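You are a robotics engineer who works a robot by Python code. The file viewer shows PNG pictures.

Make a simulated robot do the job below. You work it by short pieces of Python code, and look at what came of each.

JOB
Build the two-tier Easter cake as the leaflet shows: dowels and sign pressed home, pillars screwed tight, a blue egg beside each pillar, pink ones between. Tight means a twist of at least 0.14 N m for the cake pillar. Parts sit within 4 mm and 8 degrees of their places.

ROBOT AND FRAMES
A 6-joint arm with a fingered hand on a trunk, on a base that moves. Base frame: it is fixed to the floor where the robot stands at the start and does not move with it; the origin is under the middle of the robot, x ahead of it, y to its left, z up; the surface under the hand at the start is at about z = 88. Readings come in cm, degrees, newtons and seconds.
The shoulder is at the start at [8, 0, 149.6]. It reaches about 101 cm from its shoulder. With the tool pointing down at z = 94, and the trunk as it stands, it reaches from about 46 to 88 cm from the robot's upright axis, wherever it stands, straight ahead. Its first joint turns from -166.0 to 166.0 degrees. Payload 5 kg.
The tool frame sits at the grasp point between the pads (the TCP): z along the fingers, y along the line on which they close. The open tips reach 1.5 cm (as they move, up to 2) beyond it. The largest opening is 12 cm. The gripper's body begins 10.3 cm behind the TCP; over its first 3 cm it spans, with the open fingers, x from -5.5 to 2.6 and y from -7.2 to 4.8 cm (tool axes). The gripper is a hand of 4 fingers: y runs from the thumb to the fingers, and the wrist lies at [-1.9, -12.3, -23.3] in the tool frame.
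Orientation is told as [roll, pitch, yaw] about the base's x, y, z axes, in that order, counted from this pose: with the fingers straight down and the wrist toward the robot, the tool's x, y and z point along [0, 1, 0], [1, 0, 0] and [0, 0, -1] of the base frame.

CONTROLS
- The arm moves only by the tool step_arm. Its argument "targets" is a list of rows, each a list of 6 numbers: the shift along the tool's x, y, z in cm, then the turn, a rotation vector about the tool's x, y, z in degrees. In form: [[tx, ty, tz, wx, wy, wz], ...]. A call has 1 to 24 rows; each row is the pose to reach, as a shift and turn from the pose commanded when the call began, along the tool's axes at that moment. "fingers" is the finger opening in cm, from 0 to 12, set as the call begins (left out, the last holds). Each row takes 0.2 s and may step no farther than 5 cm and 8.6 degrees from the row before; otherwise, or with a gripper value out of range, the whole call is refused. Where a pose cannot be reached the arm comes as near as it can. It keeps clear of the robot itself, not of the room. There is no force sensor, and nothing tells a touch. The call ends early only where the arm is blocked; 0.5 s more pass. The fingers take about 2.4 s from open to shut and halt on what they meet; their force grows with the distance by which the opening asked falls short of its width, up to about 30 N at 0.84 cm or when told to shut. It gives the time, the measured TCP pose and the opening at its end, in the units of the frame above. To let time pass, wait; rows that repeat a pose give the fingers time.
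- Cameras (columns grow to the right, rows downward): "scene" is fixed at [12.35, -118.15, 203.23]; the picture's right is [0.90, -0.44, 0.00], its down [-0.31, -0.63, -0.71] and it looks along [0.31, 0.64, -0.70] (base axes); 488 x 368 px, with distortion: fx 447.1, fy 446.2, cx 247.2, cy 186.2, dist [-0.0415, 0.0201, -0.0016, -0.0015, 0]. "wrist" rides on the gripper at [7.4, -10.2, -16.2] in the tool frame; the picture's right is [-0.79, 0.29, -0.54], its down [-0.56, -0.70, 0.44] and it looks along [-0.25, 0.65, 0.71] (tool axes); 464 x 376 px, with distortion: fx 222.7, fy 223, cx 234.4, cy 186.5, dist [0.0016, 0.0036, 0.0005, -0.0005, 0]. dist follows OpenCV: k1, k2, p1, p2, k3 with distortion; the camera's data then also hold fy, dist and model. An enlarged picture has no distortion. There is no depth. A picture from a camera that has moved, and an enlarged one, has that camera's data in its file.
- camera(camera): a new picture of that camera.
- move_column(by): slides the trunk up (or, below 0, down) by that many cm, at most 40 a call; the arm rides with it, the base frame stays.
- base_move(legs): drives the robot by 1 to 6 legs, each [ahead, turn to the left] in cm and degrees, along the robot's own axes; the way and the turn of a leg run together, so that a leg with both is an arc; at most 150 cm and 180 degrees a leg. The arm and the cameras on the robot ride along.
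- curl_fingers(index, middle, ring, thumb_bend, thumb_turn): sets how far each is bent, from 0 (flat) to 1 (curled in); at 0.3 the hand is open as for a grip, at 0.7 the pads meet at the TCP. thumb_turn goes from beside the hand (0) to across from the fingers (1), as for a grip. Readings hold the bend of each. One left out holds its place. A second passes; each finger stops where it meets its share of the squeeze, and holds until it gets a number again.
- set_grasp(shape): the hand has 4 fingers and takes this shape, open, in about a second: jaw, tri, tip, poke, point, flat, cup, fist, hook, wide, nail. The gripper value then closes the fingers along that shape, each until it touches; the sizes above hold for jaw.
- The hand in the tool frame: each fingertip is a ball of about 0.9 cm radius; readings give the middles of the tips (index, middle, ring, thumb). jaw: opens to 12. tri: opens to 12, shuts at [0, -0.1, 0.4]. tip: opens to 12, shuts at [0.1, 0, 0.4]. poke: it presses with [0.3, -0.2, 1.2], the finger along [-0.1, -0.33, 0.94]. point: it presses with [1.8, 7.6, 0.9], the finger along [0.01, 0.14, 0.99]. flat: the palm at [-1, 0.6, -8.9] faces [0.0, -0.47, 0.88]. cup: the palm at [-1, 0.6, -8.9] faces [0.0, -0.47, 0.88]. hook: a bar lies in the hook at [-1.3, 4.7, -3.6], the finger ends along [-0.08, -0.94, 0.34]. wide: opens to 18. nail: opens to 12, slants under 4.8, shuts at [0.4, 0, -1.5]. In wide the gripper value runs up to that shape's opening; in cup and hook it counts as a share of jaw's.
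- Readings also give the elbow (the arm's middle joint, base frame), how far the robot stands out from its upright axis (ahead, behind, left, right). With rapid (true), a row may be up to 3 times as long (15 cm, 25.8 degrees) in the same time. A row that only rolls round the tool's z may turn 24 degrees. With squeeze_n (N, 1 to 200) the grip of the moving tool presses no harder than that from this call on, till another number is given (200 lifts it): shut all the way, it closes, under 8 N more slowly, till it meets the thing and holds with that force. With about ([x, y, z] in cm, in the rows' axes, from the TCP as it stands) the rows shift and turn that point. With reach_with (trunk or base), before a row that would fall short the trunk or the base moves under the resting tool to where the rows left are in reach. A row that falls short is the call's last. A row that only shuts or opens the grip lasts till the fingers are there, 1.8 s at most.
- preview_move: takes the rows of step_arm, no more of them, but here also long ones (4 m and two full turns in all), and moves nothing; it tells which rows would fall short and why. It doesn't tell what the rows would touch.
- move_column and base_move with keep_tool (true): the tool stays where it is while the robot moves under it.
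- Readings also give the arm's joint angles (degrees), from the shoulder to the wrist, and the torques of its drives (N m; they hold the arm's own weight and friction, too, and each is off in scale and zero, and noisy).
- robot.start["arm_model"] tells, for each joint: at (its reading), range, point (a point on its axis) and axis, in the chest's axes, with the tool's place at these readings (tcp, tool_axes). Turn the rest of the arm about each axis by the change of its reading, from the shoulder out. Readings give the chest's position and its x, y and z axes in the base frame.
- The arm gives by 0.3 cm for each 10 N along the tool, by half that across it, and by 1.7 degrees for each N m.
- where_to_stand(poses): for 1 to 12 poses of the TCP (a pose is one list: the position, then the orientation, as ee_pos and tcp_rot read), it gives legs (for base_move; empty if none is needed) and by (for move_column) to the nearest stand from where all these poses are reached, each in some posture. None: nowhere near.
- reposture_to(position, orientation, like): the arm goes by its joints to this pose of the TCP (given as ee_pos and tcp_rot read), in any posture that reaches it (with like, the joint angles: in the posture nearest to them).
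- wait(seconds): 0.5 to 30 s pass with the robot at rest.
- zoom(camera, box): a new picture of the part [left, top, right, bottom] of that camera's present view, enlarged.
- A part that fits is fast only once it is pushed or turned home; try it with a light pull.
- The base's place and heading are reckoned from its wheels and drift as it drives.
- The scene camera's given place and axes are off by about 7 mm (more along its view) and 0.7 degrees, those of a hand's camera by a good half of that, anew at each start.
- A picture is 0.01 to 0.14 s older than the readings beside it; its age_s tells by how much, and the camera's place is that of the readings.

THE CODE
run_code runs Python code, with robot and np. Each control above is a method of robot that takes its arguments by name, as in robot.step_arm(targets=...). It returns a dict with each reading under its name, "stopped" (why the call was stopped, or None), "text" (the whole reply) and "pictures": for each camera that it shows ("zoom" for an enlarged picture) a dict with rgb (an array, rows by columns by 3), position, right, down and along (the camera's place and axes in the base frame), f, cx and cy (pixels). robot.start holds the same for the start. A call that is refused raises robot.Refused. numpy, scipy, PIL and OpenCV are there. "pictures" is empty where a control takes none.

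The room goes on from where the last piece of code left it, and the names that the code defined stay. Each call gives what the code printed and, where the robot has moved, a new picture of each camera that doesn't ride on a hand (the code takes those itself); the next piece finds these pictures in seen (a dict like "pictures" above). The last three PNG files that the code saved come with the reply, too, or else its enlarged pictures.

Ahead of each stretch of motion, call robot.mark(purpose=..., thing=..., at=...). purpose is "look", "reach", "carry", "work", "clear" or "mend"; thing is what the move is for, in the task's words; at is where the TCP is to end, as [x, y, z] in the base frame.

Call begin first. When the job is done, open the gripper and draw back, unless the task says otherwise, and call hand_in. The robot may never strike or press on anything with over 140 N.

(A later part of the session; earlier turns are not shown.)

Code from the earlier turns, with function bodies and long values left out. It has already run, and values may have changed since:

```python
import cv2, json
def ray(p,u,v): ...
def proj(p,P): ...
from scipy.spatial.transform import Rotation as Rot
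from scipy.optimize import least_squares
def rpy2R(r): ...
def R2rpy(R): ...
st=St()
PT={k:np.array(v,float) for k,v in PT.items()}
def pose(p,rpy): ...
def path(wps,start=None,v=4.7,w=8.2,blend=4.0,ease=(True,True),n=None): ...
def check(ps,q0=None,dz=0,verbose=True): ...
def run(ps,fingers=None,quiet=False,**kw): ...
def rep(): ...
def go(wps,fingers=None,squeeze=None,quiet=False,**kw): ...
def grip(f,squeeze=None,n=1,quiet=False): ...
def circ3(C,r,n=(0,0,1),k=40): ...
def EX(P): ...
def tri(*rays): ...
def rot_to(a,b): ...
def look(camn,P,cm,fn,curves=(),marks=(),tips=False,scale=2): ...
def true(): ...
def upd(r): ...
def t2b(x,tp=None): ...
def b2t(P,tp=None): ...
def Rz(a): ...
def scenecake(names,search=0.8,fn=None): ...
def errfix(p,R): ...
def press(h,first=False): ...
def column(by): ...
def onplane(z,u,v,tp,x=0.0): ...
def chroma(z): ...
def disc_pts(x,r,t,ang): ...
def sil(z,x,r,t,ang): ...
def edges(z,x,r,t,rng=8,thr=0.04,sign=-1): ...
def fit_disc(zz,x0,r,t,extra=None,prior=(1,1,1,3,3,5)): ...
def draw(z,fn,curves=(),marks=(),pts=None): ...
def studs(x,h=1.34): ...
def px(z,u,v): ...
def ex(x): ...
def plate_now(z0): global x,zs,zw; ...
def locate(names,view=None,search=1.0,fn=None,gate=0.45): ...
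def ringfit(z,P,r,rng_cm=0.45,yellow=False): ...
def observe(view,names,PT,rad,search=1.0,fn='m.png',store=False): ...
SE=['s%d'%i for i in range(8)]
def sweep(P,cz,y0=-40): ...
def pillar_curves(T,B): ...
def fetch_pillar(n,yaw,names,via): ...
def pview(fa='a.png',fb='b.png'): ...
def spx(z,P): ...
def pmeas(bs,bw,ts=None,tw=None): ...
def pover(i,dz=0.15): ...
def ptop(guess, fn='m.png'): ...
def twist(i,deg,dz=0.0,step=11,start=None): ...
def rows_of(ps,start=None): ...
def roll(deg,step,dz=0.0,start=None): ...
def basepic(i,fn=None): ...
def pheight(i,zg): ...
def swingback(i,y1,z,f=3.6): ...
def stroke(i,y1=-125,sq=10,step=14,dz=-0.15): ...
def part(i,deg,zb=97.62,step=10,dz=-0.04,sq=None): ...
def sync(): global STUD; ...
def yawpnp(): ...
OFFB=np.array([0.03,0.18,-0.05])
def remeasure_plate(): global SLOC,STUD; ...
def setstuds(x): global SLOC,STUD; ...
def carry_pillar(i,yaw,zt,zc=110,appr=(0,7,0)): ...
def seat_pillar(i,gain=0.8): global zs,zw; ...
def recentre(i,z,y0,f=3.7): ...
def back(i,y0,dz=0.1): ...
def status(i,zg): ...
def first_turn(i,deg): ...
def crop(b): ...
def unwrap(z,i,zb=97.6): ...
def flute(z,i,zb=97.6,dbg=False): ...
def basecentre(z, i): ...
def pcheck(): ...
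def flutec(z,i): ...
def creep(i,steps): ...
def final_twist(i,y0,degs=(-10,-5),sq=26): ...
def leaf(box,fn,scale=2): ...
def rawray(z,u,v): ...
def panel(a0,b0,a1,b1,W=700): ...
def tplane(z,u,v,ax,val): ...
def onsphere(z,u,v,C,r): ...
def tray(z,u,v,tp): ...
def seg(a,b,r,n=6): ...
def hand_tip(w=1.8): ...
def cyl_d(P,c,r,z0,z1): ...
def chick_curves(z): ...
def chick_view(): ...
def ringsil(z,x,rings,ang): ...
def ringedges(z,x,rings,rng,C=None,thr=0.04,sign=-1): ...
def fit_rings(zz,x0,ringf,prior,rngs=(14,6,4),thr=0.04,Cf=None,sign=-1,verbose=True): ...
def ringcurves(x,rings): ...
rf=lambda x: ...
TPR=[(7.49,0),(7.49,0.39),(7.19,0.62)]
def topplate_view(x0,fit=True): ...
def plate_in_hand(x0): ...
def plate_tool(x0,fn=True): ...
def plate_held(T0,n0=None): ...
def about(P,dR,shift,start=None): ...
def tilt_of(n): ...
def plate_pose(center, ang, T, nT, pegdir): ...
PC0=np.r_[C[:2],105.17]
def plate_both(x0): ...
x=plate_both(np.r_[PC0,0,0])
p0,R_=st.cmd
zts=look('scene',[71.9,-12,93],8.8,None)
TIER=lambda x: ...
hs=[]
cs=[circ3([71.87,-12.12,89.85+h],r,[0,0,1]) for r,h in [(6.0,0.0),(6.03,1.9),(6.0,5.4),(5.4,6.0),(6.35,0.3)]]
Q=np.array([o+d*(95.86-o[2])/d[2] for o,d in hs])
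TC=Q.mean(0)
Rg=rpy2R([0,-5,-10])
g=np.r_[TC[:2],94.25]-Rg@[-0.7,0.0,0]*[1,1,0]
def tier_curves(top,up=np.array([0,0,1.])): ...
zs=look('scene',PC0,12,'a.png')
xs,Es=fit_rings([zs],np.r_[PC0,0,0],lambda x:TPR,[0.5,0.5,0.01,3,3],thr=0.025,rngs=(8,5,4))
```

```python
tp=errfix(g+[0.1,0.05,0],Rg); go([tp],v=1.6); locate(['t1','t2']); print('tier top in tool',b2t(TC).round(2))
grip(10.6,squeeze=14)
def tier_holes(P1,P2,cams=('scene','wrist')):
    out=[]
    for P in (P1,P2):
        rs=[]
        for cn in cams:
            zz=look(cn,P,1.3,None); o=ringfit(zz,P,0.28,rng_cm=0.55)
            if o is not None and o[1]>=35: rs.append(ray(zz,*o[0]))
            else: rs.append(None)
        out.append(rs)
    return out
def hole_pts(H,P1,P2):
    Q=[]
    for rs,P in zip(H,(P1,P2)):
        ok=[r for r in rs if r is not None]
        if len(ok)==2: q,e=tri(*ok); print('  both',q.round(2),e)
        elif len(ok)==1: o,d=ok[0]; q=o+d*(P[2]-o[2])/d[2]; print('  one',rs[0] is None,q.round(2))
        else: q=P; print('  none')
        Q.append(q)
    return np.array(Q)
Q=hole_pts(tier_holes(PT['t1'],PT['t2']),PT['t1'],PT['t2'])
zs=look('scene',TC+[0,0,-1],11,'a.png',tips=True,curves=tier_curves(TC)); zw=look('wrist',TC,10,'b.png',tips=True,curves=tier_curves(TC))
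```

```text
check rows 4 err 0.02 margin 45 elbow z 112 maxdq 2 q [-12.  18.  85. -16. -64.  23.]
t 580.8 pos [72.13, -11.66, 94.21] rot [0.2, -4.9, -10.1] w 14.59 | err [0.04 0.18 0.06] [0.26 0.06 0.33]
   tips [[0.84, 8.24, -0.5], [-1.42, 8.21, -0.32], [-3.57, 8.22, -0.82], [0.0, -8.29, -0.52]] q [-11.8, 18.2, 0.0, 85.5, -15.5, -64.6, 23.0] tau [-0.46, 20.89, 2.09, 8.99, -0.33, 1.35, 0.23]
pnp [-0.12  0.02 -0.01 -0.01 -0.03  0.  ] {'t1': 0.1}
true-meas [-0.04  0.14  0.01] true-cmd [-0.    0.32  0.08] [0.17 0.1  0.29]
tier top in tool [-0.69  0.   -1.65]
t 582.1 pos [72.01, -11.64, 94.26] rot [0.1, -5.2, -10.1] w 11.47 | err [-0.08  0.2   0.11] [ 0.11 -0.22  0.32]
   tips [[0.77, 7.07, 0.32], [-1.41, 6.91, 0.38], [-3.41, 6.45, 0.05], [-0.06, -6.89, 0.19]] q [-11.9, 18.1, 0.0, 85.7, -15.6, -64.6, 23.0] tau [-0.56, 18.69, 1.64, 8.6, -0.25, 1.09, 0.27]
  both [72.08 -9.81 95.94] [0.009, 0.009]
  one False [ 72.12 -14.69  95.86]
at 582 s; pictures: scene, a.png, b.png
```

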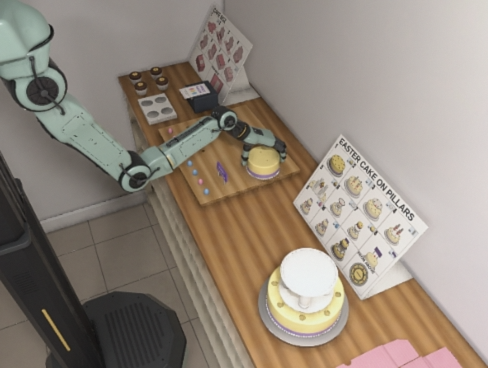

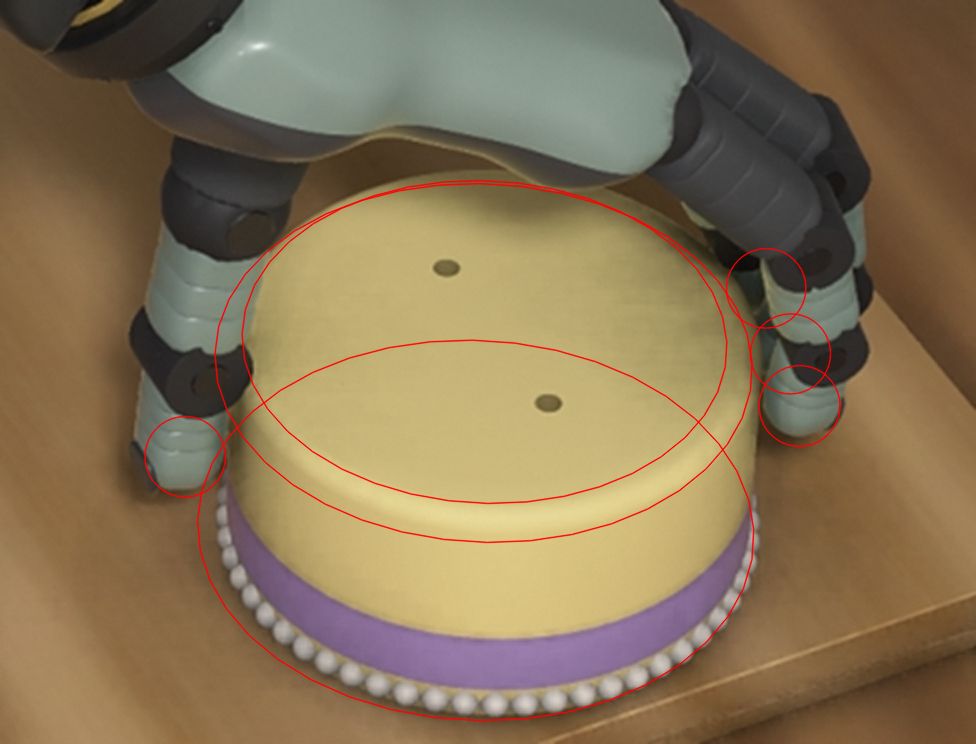

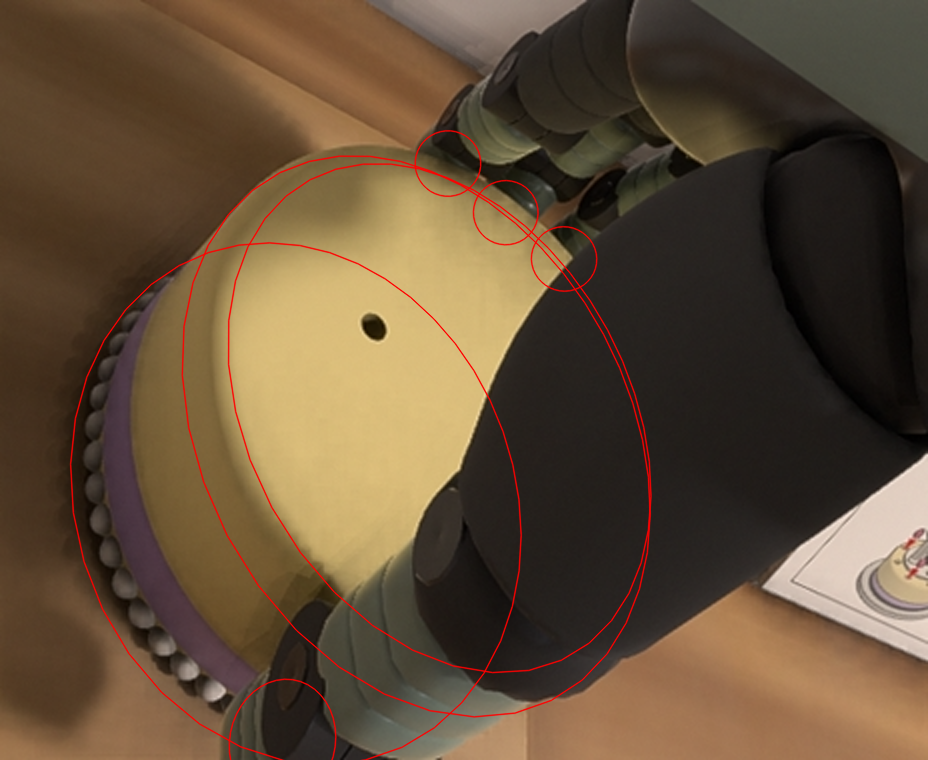

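```python
H=tier_holes(Q[0],Q[1]); Q=np.array([r[0][0]+r[0][1]*(95.86-r[0][0][2])/r[0][1][2] for r in H]); PT['t1'],PT['t2']=Q; locate(['t1'])
held={'h1':b2t(Q[0]),'h2':b2t(Q[1]),'up':true()[1].T@[0,0,1.]}; print(held)
robot.mark(purpose='carry',thing='small tier',at=[57,-66.2,110])
p0,R_=st.cmd; run([(p0+[0,0,h],R_) for h in (0.3,0.9,1.5,1.5)])
Q=hole_pts(tier_holes(t2b(held['h1']),t2b(held['h2'])),t2b(held['h1']),t2b(held['h2'])); print(b2t(Q[0])-held['h1'],b2t(Q[1])-held['h2'])
top=Q.mean(0); up=true()[1]@held['up']
zs=look('scene',top+[0,0,-1],11,'a.png',curves=tier_curves(top,up)); zw=look('wrist',top,10,'b.png',curves=tier_curves(top,up))
```

```text
pnp [-0.09 -0.04  0.    0.01 -0.03  0.  ] {'t1': 0.1}
true-meas [0.02 0.17 0.1 ] true-cmd [-0.06  0.37  0.22] [ 0.19 -0.06  0.36]
{'h1': array([ 1.74472431, -0.07294417, -1.50321011]), 'h2': array([-3.17769528,  0.78260568, -1.44084388]), 'up': array([ 0.00262014,  0.08769004, -0.99614436])}
t 583.4 pos [72.12, -11.62, 95.65] rot [0.1, -5.2, -10.1] w 11.61 | err [0.03 0.22 0.  ] [ 0.11 -0.22  0.32]
   tips [[0.76, 6.46, 0.57], [-1.47, 6.66, 0.47], [-3.54, 6.15, 0.02], [-0.06, -6.89, 0.19]] q [-11.9, 18.4, 0.0, 87.5, -15.3, -66.5, 22.4] tau [-1.19, 20.84, 1.8, 10.74, -0.39, 1.42, 0.26]
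  one True [71.56 -9.59 97.14]
  none
[ 0.16287945 -0.69217188 -0.06270839] [-8.88178420e-16 -6.43929354e-15  4.44089210e-15]
at 583 s; pictures: scene, a.png, b.png
```

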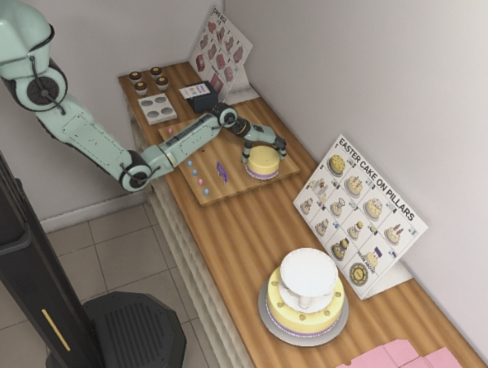

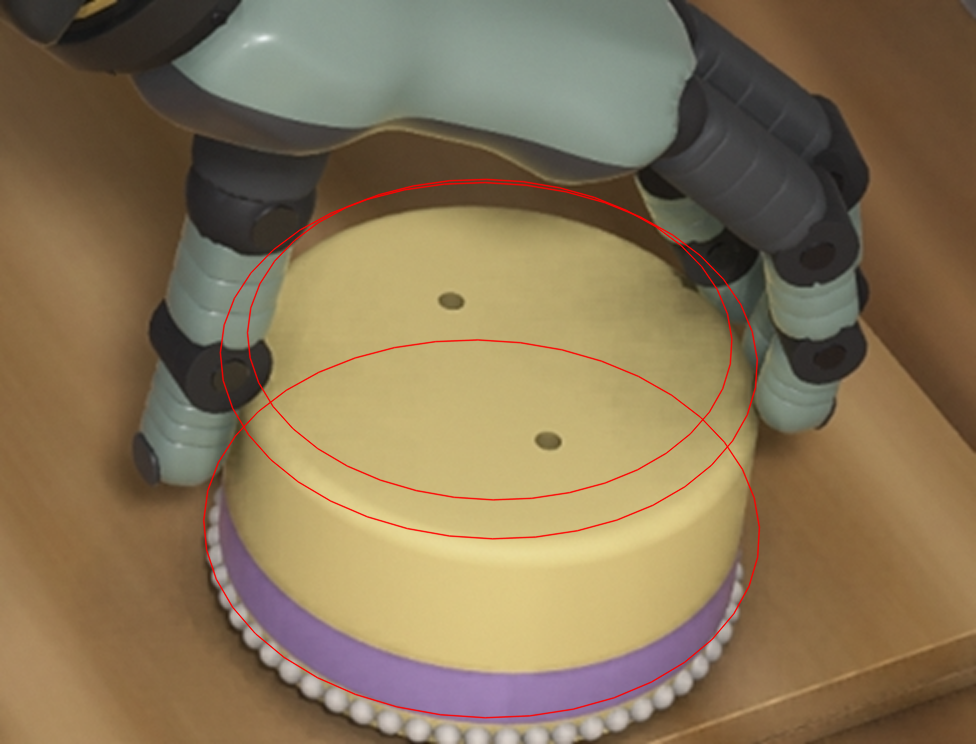

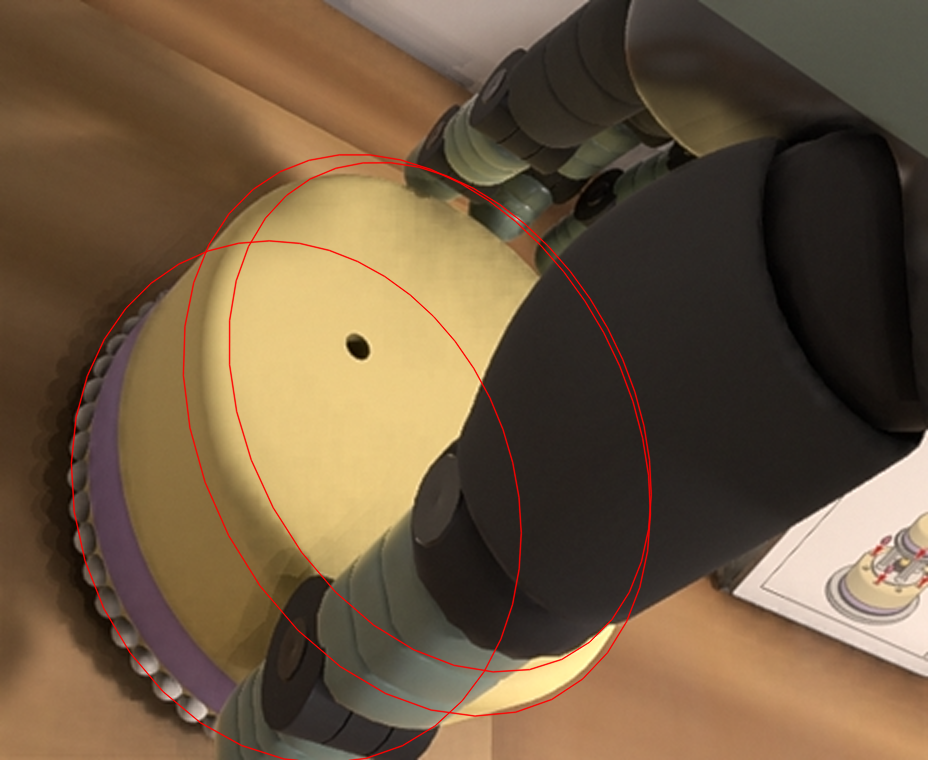

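```python
robot.mark(purpose='mend',thing='small tier',at=[72,-11.6,92.9])
p0,R_=st.cmd; run([(p0+[0,0,h],R_) for h in (-0.4,-0.9,-1.1)]); 
run([st.cmd]*2,fingers=14.6)
locate([]); 
zs=look('scene',TC+[0,0,-1],11,'a.png',tips=True,curves=tier_curves(TC)); zw=look('wrist',TC,10,'b.png',tips=True,curves=tier_curves(TC))
H=tier_holes(PT['t1'],PT['t2']); print([[r is not None for r in rs] for rs in H])
```

```text
t 584.5 pos [72.08, -11.54, 95.33] rot [-0.1, -6.5, -10.3] w 11.53 | err [-0.01  0.3   0.78] [-0.32 -1.46  0.1 ]
   tips [[0.76, 6.46, 0.57], [-1.42, 6.63, 0.39], [-3.59, 6.3, 0.0], [0.08, -6.8, 0.36]] q [-12.2, 17.9, 0.0, 87.0, -16.6, -64.6, 23.5] tau [0.73, 14.22, 2.45, 4.41, -0.12, -0.15, 0.03]
t 586.2 pos [72.1, -11.56, 94.66] rot [-0.1, -4.8, -10.5] w 14.58 | err [0.01 0.28 0.11] [-0.01  0.21 -0.1 ]
   tips [[0.73, 8.14, -0.45], [-1.35, 8.2, -0.2], [-3.66, 8.23, -0.85], [0.01, -8.22, -0.46]] q [-12.0, 18.3, 0.0, 86.1, -16.0, -65.5, 23.3] tau [-0.88, 20.23, 2.13, 10.09, -0.29, 1.25, 0.25]
true-meas [-0.04 -0.04  0.  ] true-cmd [-0.03  0.24  0.12] [-0.08 -0.01 -0.11]
[[True, True], [True, False]]
at 586 s; pictures: scene, a.png, b.png
```

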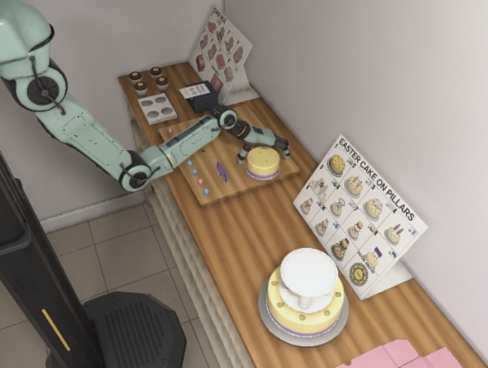

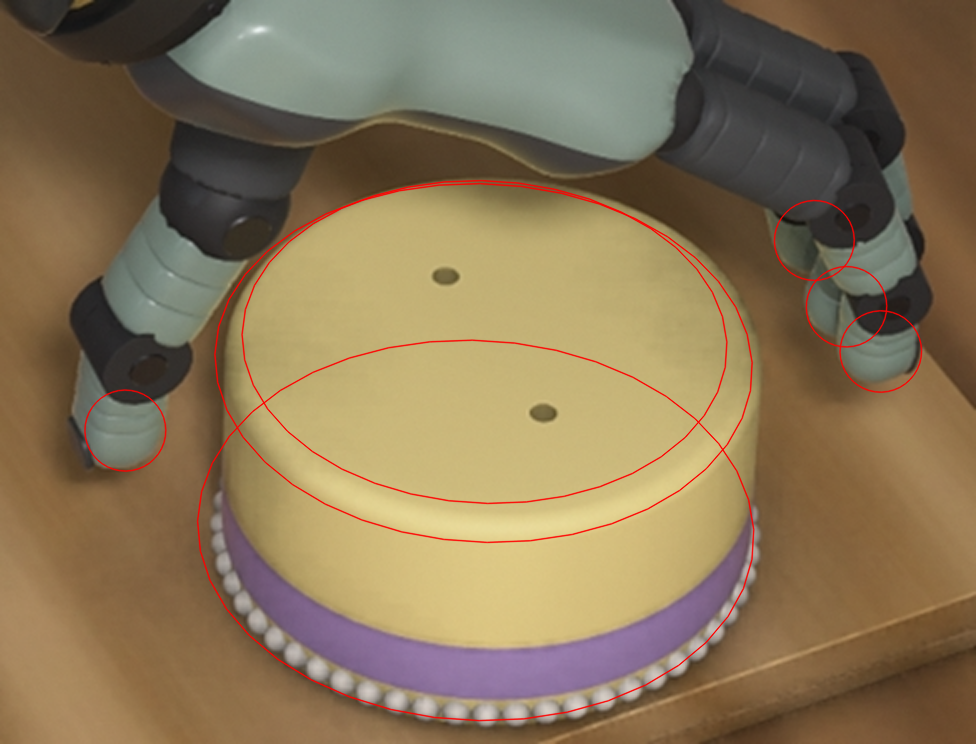

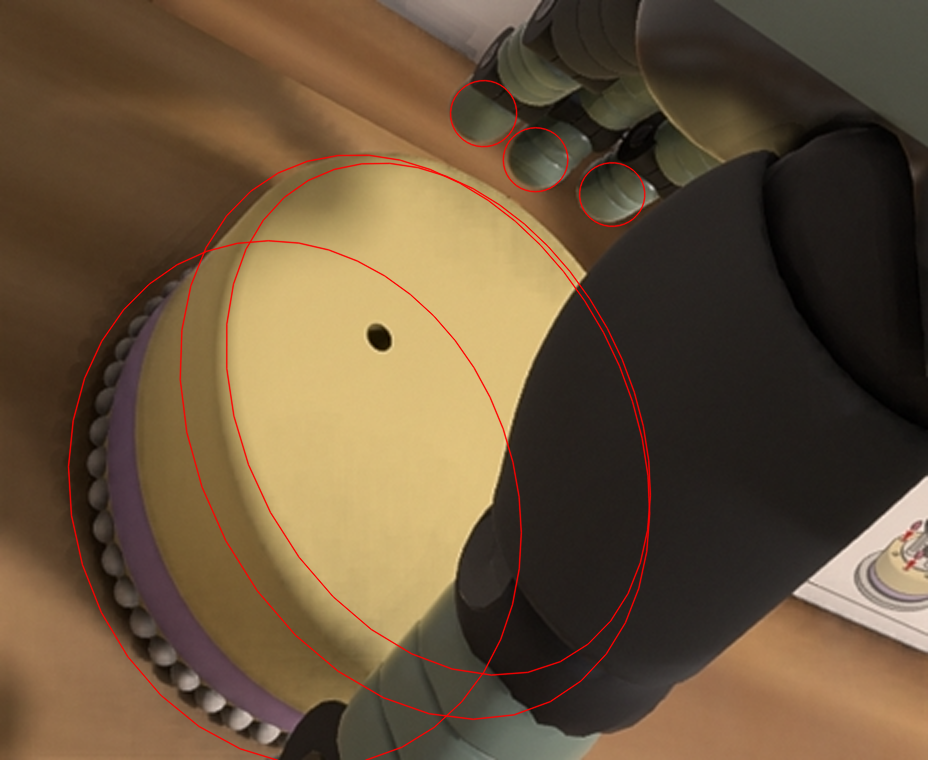

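```python
Q=np.array([r[0][0]+r[0][1]*(95.86-r[0][0][2])/r[0][1][2] for r in H]); PT['t1'],PT['t2']=Q; TC=Q.mean(0); print(Q.round(2),np.degrees(np.arctan2(*(Q[0]-Q[1])[1::-1])))
locate(['t1'])
Rg=rpy2R([0,0,-10]); g=np.r_[TC[:2],93.75]-Rg@[-0.7,0.25,0]*[1,1,0]
go([errfix(g,Rg)],v=0.8,w=3)
grip(10.2,squeeze=24); grip(None,n=2,quiet=True); rep()
H=tier_holes(Q[0],Q[1]); print([[r is not None for r in rs] for rs in H])
zs=look('scene',TC+[0,0,-1],11,'a.png',tips=True,curves=tier_curves(TC)); zw=look('wrist',TC,10,'b.png',tips=True,curves=tier_curves(TC))
```

```text
[[ 71.98  -9.97  95.86]
 [ 71.86 -14.97  95.86]] 88.61783890880899
pnp [-0.04 -0.01  0.    0.   -0.01  0.  ] {'t1': 0.0}
true-meas [-0.03  0.   -0.02] true-cmd [-0.02  0.28  0.1 ] [-0.07 -0.01 -0.1 ]
check rows 2 err 0.00 margin 47 elbow z 113 maxdq 2 q [-11.  20.  83. -13. -68.  21.]
t 587.0 pos [71.94, -11.76, 93.73] rot [0.2, -0.1, -9.9] w 14.58 | err [0.12 0.26 0.08] [ 0.11 -0.14  0.  ]
   tips [[0.73, 8.14, -0.45], [-1.35, 8.2, -0.2], [-3.66, 8.23, -0.85], [0.01, -8.22, -0.46]] q [-10.8, 20.4, 0.0, 83.2, -12.8, -68.6, 21.1] tau [-0.07, 20.54, 2.12, 9.67, -0.03, 1.26, 0.21]
t 588.1 pos [71.8, -11.74, 93.98] rot [0.3, -0.2, -9.9] w 12.12 | err [-0.02  0.28  0.33] [ 0.19 -0.26  0.  ]
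   tips [[0.74, 7.33, 0.23], [-1.43, 6.75, 0.42], [-3.57, 6.54, 0.05], [0.02, -6.85, 0.17]] q [-10.9, 20.4, 0.0, 83.4, -12.8, -68.7, 21.1] tau [-0.13, 19.85, 1.86, 8.27, -0.2, 1.06, 0.17]
t 588.6 pos [71.82, -11.73, 94.01] rot [0.3, -0.1, -9.9] w 11.44 | err [-0.    0.29  0.36] [ 0.21 -0.16  0.  ]
   tips [[0.88, 6.99, 0.29], [-1.36, 6.65, 0.57], [-3.58, 6.37, 0.03], [0.03, -6.71, 0.24]] q [-10.8, 20.5, 0.0, 83.3, -12.7, -68.9, 21.1] tau [0.26, 19.42, 1.93, 7.8, -0.25, 0.9, 0.19]
[[True, True], [True, False]]
at 589 s; pictures: scene, a.png, b.png
```

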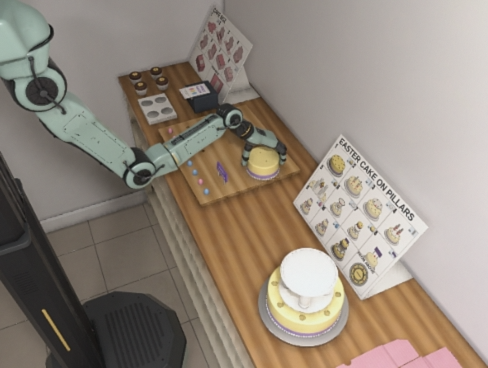

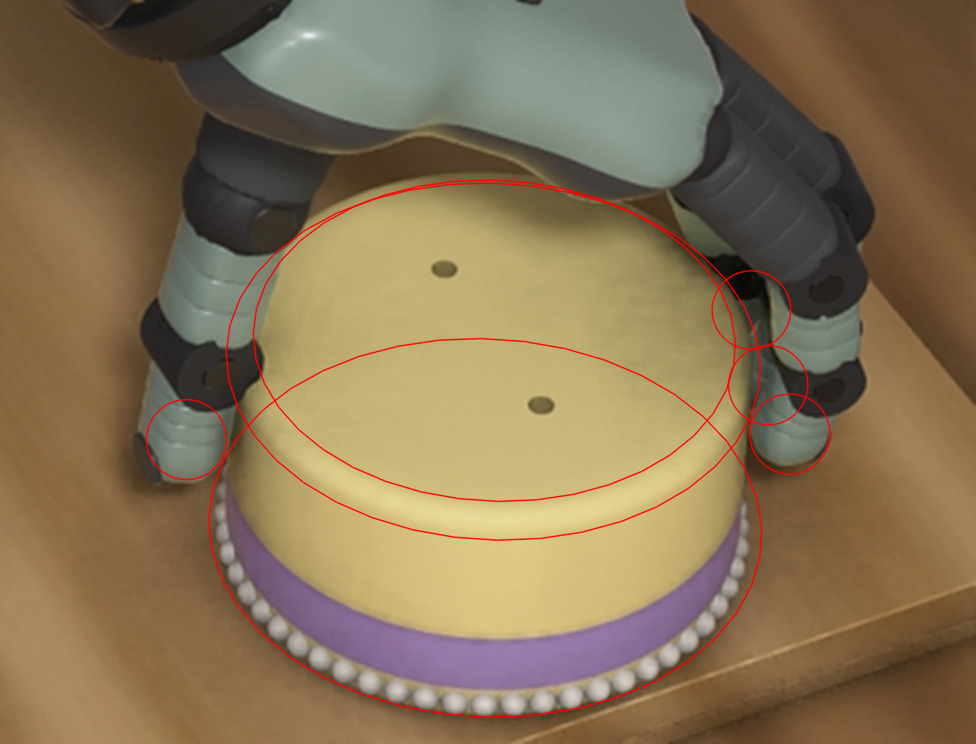

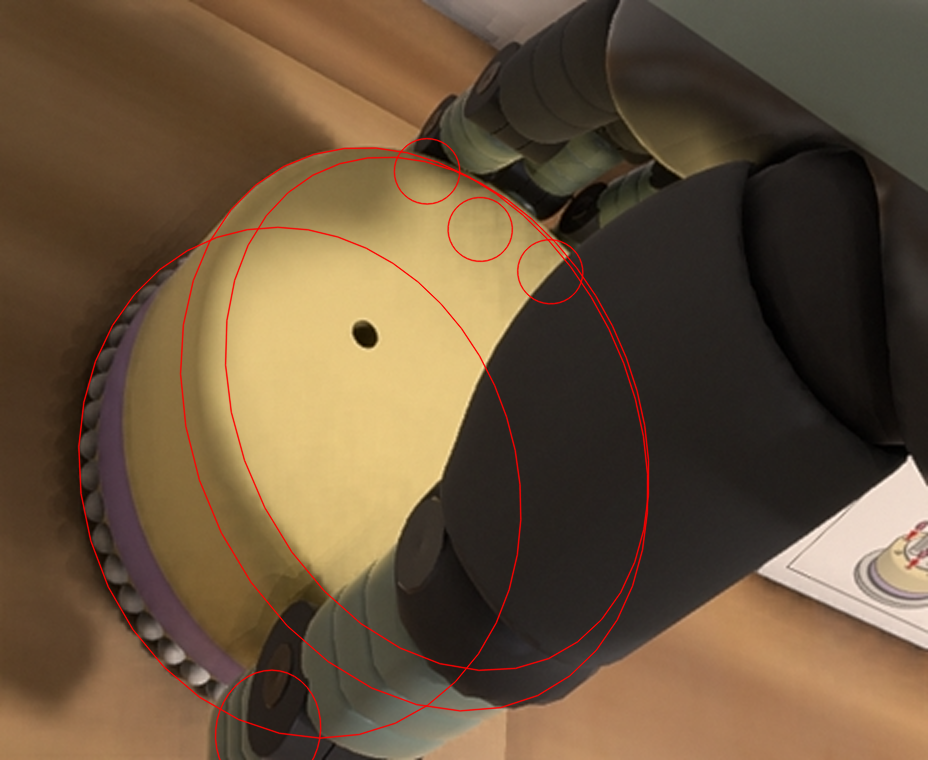

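```python
upd(robot.wait(seconds=1.0)); rep()
H=tier_holes(Q[0],Q[1]); Q=np.array([r[0][0]+r[0][1]*(95.86-r[0][0][2])/r[0][1][2] for r in H]); PT['t1'],PT['t2']=Q; TC=Q.mean(0); locate(['t1'])
print(Q.round(2),[float(np.linalg.norm((t2b(t)-TC)[:2]).round(2)) for t in st.last['fingertips']],[float((t2b(t)-TC)[2].round(2)) for t in st.last['fingertips']])
```

```text
t 589.6 pos [71.84, -11.73, 94.01] rot [0.3, -0.1, -9.9] w 11.44 | err [0.02 0.29 0.36] [ 0.21 -0.16  0.  ]
   tips [[0.88, 6.99, 0.29], [-1.36, 6.65, 0.57], [-3.58, 6.37, 0.03], [0.03, -6.71, 0.24]] q [-10.8, 20.5, 0.0, 83.3, -12.7, -68.9, 21.1] tau [-0.5, 19.58, 1.67, 8.0, -0.17, 0.96, 0.26]
pnp [-0.04 -0.03  0.    0.01 -0.01  0.  ] {'t1': 0.0}
true-meas [-0.07  0.08 -0.01] true-cmd [-0.05  0.37  0.35] [ 0.23 -0.22 -0.11]
[[ 71.96  -9.96  95.86]
 [ 71.82 -14.95  95.86]] [6.93, 6.42, 6.73, 7.01] [-2.12, -2.42, -1.89, -2.11]
at 590 s; pictures: scene, 2586_zoom.png, 2588_zoom.png, 2590_zoom.png
```

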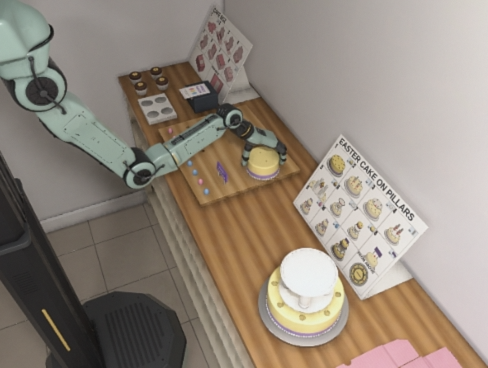

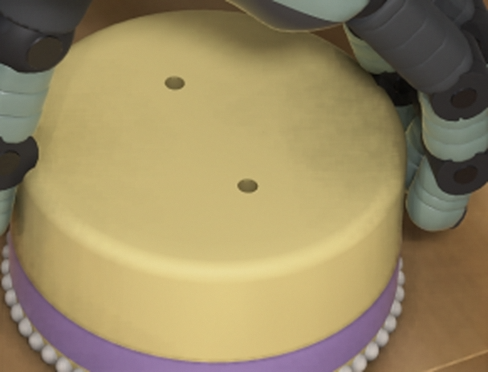

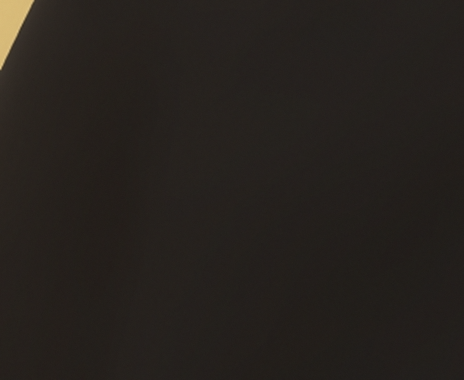

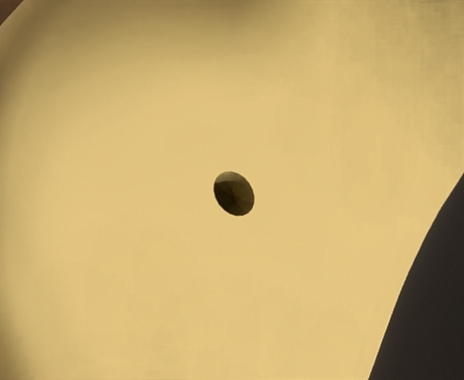

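```python
held={'h1':b2t(Q[0]),'h2':b2t(Q[1]),'up':true()[1].T@[0,0,1.]}; print(held)
robot.mark(purpose='carry',thing='small tier',at=[57,-66.2,109.6])
p0,R_=st.cmd; run([(p0+[0,0,h],R_) for h in (0.3,0.7,1.1,1.4,1.4)])
def tier_view():
    P1,P2=t2b(held['h1']),t2b(held['h2']); H=tier_holes(P1,P2); Q=hole_pts(H,P1,P2); print('slip',(b2t(Q[0])-held['h1']).round(2),(b2t(Q[1])-held['h2']).round(2))
    top=Q.mean(0); up=true()[1]@held['up']
    zs=look('scene',top+[0,0,-1],11,'a.png',curves=tier_curves(top,up)); zw=look('wrist',top,10,'b.png',curves=tier_curves(top,up)); return Q,H,zs,zw
Q,H,zs,zw=tier_view()
```

```text
{'h1': array([ 1.71611206, -0.10491808, -1.84560828]), 'h2': array([-3.22649999,  0.63049739, -1.87279544]), 'up': array([ 0.00589395,  0.00264466, -0.99997913])}
t 591.0 pos [71.82, -11.88, 95.21] rot [0.2, 0.1, -10.0] w 11.45 | err [-0.    0.14  0.16] [ 0.14  0.05 -0.1 ]
   tips [[0.88, 6.99, 0.29], [-1.36, 6.65, 0.57], [-3.58, 6.37, 0.03], [0.03, -6.71, 0.24]] q [-10.8, 20.8, 0.0, 85.0, -12.5, -70.9, 20.6] tau [-0.52, 24.14, 1.48, 11.0, -0.4, 1.61, 0.22]
  both [ 71.95 -10.07  96.99] [0.015, 0.015]
  one False [ 71.71 -15.2   97.07]
slip [ 0.1  -0.08  0.07] [-0.06 -0.17  0.  ]
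at 591 s; pictures: scene, a.png, b.png
```

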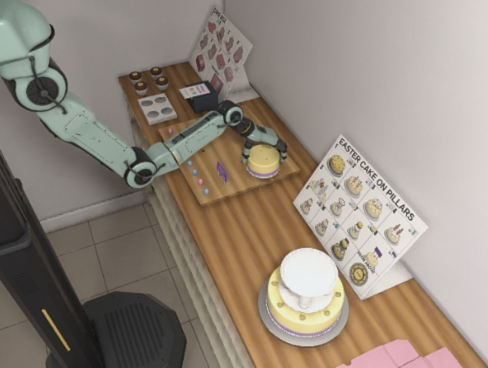

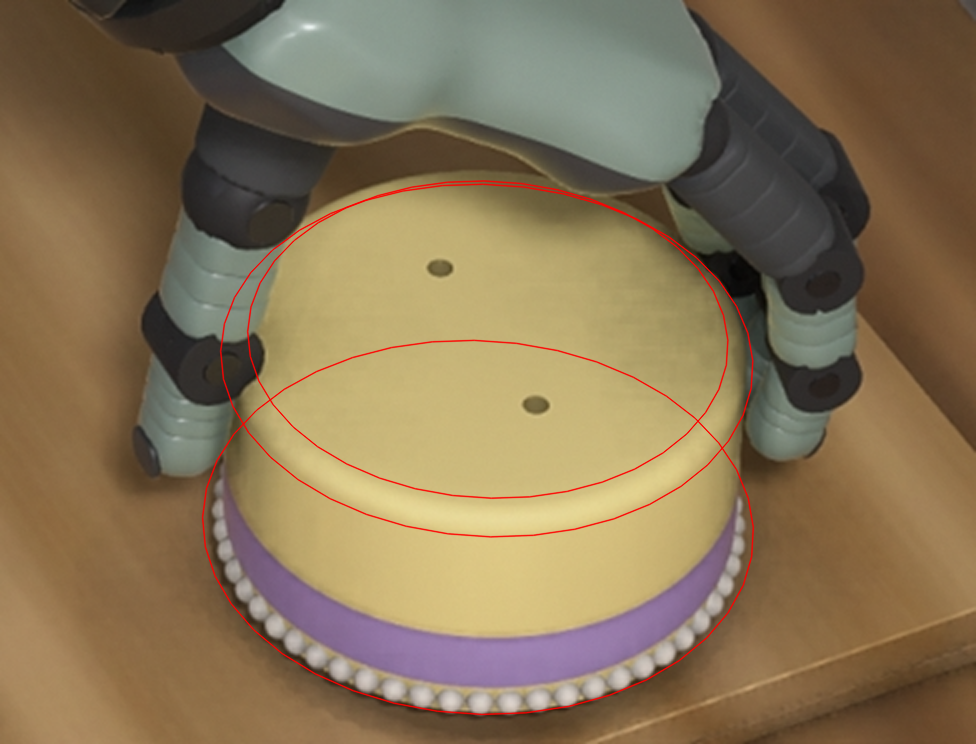

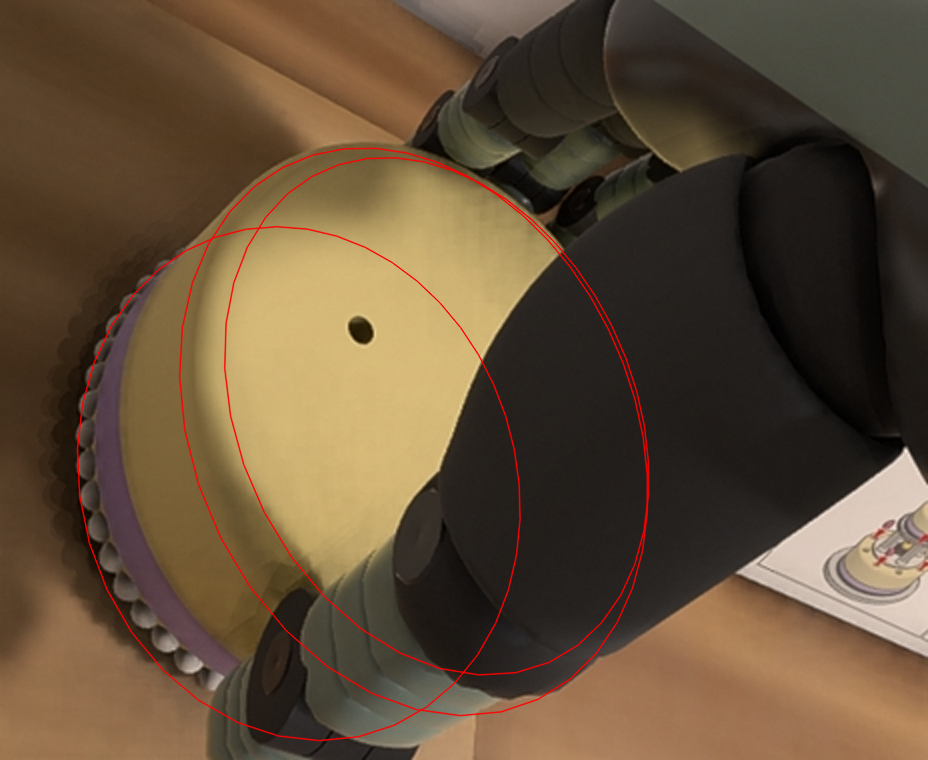

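```python
upd(robot.wait(seconds=0.7)); Q,H,zs,zw=tier_view()
s=np.linalg.norm(b2t(Q[0])-held['h1']); assert s<0.3
TT=np.array([56.95,-66.87,111.57])
def tier_pose(top):
    e3=held['up']; e1=held['h1']-held['h2']; e1=e1-e3*(e1@e3); e1/=np.linalg.norm(e1); Mt=np.array([e1,np.cross(e3,e1),e3]).T
    R=Rz(97.7)@Mt.T; return (top-R@(held['h1']+held['h2'])/2,R)
pf,Rf=tier_pose(TT); pf=pf-[0.08,0.28,0.1]; print(pf,R2rpy(Rf))
p0,R_=st.cmd
ps=path([(p0+[0,-1.5,7],R_),(pf+[5,21,3.2],Rf),(pf+[0,0,3.0],Rf),(pf+[0,0,1.0],Rf)],v=3.6,w=6,blend=[5,8,1.5]); check(ps)
print([(round(float(p[0])),round(float(p[1])),round(float(p[2]+1.85-6),1)) for p,R in ps])
run(ps+ps[-1:]); locate(SE); Q,H,zs,zw=tier_view(); print(Q.mean(0)-TT,np.degrees(np.arctan2(*(Q[0]-Q[1])[1::-1])))
```

```text
both [ 71.95 -10.06  96.99] [0.017, 0.017]
  one False [ 71.64 -15.26  97.08]
slip [ 0.1  -0.09  0.08] [-0.14 -0.22 -0.  ]
[ 56.6223402  -66.38049533 109.61459302] [ 0.33770169 -0.15152829 -0.76290271]
check rows 20 err 0.02 margin 14 elbow z 113 maxdq 5 q [ 52.  38.  82.  29. -95. -43.]
[(72, -12, 92.8), (72, -13, 96.0), (71, -16, 98.4), (70, -19, 99.7), (69, -22, 100.7), (68, -25, 101.8), (67, -28, 102.8), (66, -31, 103.9), (65, -34, 105.0), (64, -38, 106.0), (63, -41, 107.0), (62, -44, 107.7), (61, -47, 108.3), (60, -50, 108.5), (60, -54, 108.6), (59, -57, 108.6), (58, -61, 108.5), (57, -64, 108.5), (57, -66, 107.8), (57, -66, 106.5)]
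t 597.0 pos [56.81, -66.09, 110.84] rot [0.4, -0.1, -0.6] w 12.02 | err [0.19 0.29 0.23] [0.06 0.05 0.16]
   tips [[0.69, 6.98, 0.38], [-1.42, 6.61, 0.59], [-3.58, 6.37, 0.03], [0.02, -6.85, 0.31]] q [52.0, 38.1, 0.0, 82.8, 28.8, -95.3, -42.6] tau [-0.99, 27.88, 2.06, 9.8, 1.53, 1.02, 0.31]
pnp [ 0.02 -0.05  0.05  0.08 -0.02 -0.08] {'s0': 0.8, 's6': 0.2, 's7': 0.6}
true-meas [-0.05  0.02  0.02] true-cmd [0.14 0.31 0.24] [-0.01 -0.03  0.07]
  one True [ 56.38 -64.29 112.71]
  one False [ 56.84 -69.46 112.71]
slip [ 0.07 -0.3  -0.  ] [-0.15 -0.51 -0.  ]
[-0.34326715 -0.00265571  1.14127427] 95.11451207811439
at 597 s; pictures: scene, a.png, b.png
```

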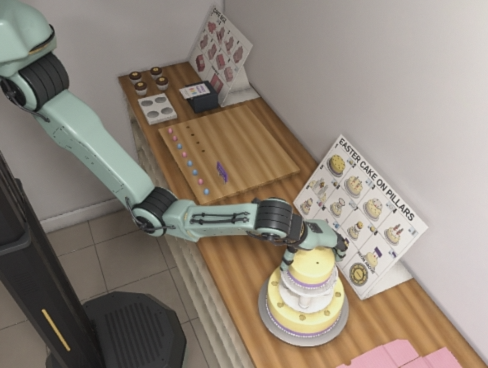

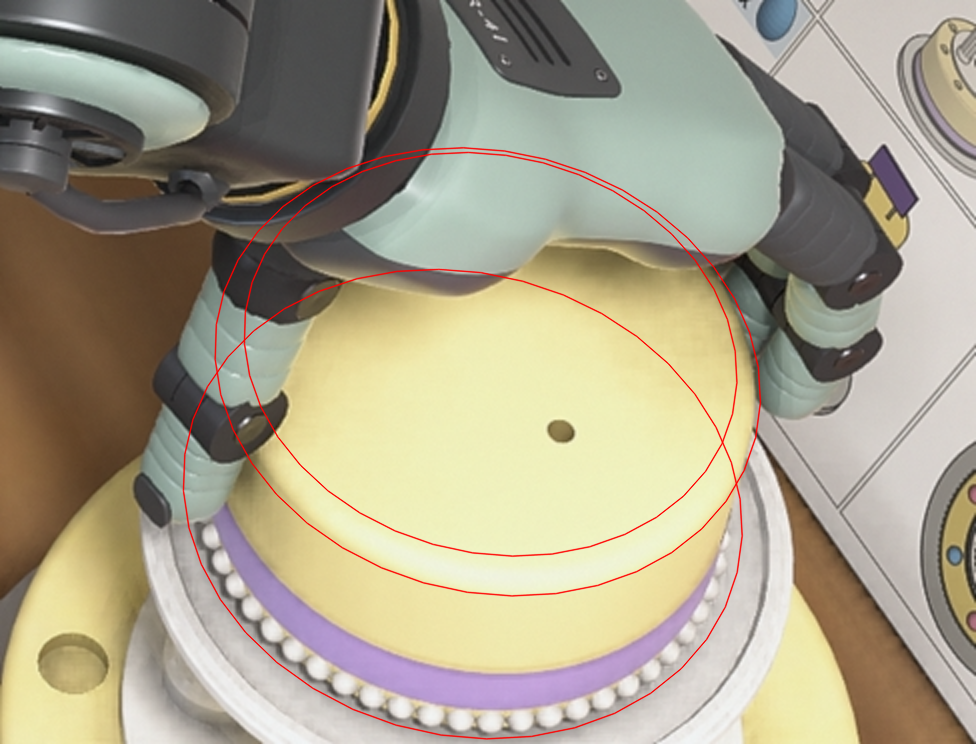

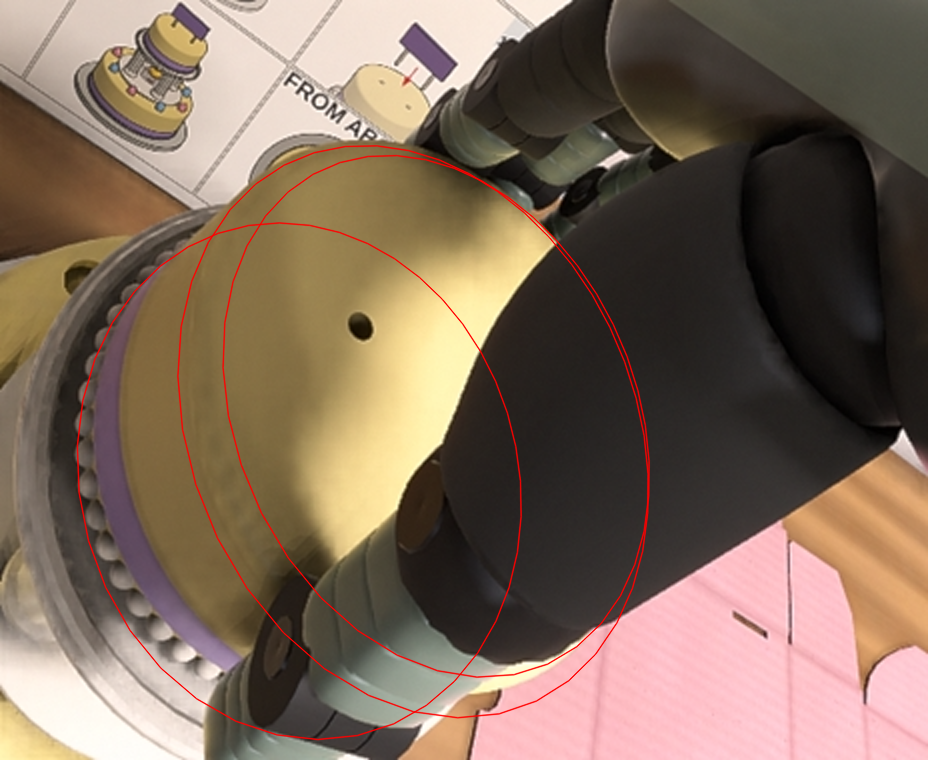

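```python
def ribbon_pts(z,top,up,h,rng=14):
    M=rot_to(np.array([0,0,1.]),up); d=z['position']-top; a0=np.arctan2(d[1],d[0]); A=a0+np.radians(np.arange(-70,71,2.5))
    f=lambda hh:proj(z,top+np.stack([6.03*np.cos(A),6.03*np.sin(A),0*A-hh],1)@M.T)
    u=f(h); n=f(h-0.3)-u; n/=np.linalg.norm(n,axis=1)[:,None]; rgb=z['rgb'].astype(np.float32); Cc=cv2.GaussianBlur((rgb[...,2]-rgb[...,1])/(rgb.sum(2)+20)*3,(0,0),0.7)
    s=np.arange(-rng,rng+.01,0.25); out=[]
    for k in range(len(A)):
        X=(u[k,0]+s*n[k,0]).astype(np.float32); Y=(u[k,1]+s*n[k,1]).astype(np.float32)
        if X.min()<1 or Y.min()<1 or X.max()>Cc.shape[1]-2 or Y.max()>Cc.shape[0]-2: continue
        pr=cv2.remap(Cc,X[None],Y[None],cv2.INTER_LINEAR)[0]; i=np.argmin(np.gradient(pr))
        if 8<i<len(s)-9 and pr[i-8]>0.05 and pr[i+8]<-0.15: out.append((X[i],Y[i]))
    return np.array(out)
def ray_cyl(z,uv,top,up,r=6.03):
    o,d=ray(z,*uv); M=rot_to(np.array([0,0,1.]),up); o=(o-top)@M; d=d@M; a=d[:2]@d[:2]; b=o[:2]@d[:2]; c=o[:2]@o[:2]-r*r
    return o+d*(-b-np.sqrt(max(b*b-a*c,0)))/a
top0=np.array([71.835,-12.18,95.86]); U=ribbon_pts(zts,top0,np.array([0,0,1.]),3.65); hh=[-ray_cyl(zts,u,top0,np.array([0,0,1.]))[2] for u in U]; RIB=float(np.median(hh)); print(len(U),RIB,np.std(hh))
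def fit_tier(zz,H,top,ang=97.7):
    x0=np.r_[top,0,0,ang]; x=x0.copy()
    for it in range(3):
        M=Rot.from_rotvec([x[3],x[4],0],degrees=True).as_matrix(); U=[ribbon_pts(z,x[:3],M[:,2],RIB,rng=16 if it==0 else 7) for z in zz]
        def res(x):
            M=Rot.from_rotvec([x[3],x[4],0],degrees=True).as_matrix(); o=[]; A=np.linspace(0,2*np.pi,721); ring=x[:3]+np.stack([6.03*np.cos(A),6.03*np.sin(A),0*A-RIB],1)@M.T
            for z,u in zip(zz,U):
                if len(u)==0: continue
                c=proj(z,ring); front=((ring-x[:3])[:,:2]@(z['position']-x[:3])[:2])>-5; c=c[front]; 
                D=np.linalg.norm(u[:,None]-c[None],axis=2); k=D.argmin(1); k2=np.where(k<len(c)-1,k+1,k-1); t=c[k2]-c[k]; t/=np.linalg.norm(t,axis=1)[:,None]+1e-9; o.append(((u-c[k])[:,0]*t[:,1]-(u-c[k])[:,1]*t[:,0])/0.7)
            for sg,rs in zip((1,-1),H):
                P=x[:3]+M@np.array([np.cos(np.radians(x[5])),np.sin(np.radians(x[5])),0])*2.5*sg
                for r in rs:
                    if r is not None: o.append(np.cross(P-r[0],r[1])/0.012)
            o.append((x-x0)/[1,1,1,4,4,5]); return np.concatenate(o)
        s=least_squares(res,x,loss='soft_l1',diff_step=None,x_scale=[0.1,0.1,0.1,1,1,1]); x=s.x
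    print('tier',x.round(2).tolist(),'sd',np.sqrt(np.diag(np.linalg.inv(s.jac.T@s.jac))).round(2).tolist(),[len(u) for u in U],np.median(np.abs(s.fun)).round(2)); return x
xt=fit_tier([zs,zw],H,Q.mean(0)+[0.2,0.1,-0.3]); up=Rot.from_rotvec([xt[3],xt[4],0],degrees=True).as_matrix()[:,2]
print('bottom',(xt[:3]-6*up-(TT-[0,0,6])).round(2))
draw(zs,'a.png',curves=tier_curves(xt[:3],up)+[circ3(xt[:3]-RIB*up,6.03,up)]); draw(zw,'b.png',curves=tier_curves(xt[:3],up)+[circ3(xt[:3]-RIB*up,6.03,up)])
```

```text
55 3.565677787607015 0.0200032484947445
tier [56.73, -66.81, 112.51, 3.05, -5.44, 96.16] sd [0.01, 0.01, 0.02, 0.3, 0.45, 0.34] [46, 26] 0.53
bottom [0.35 0.38 0.98]
at 597 s; pictures: a.png, b.png
```

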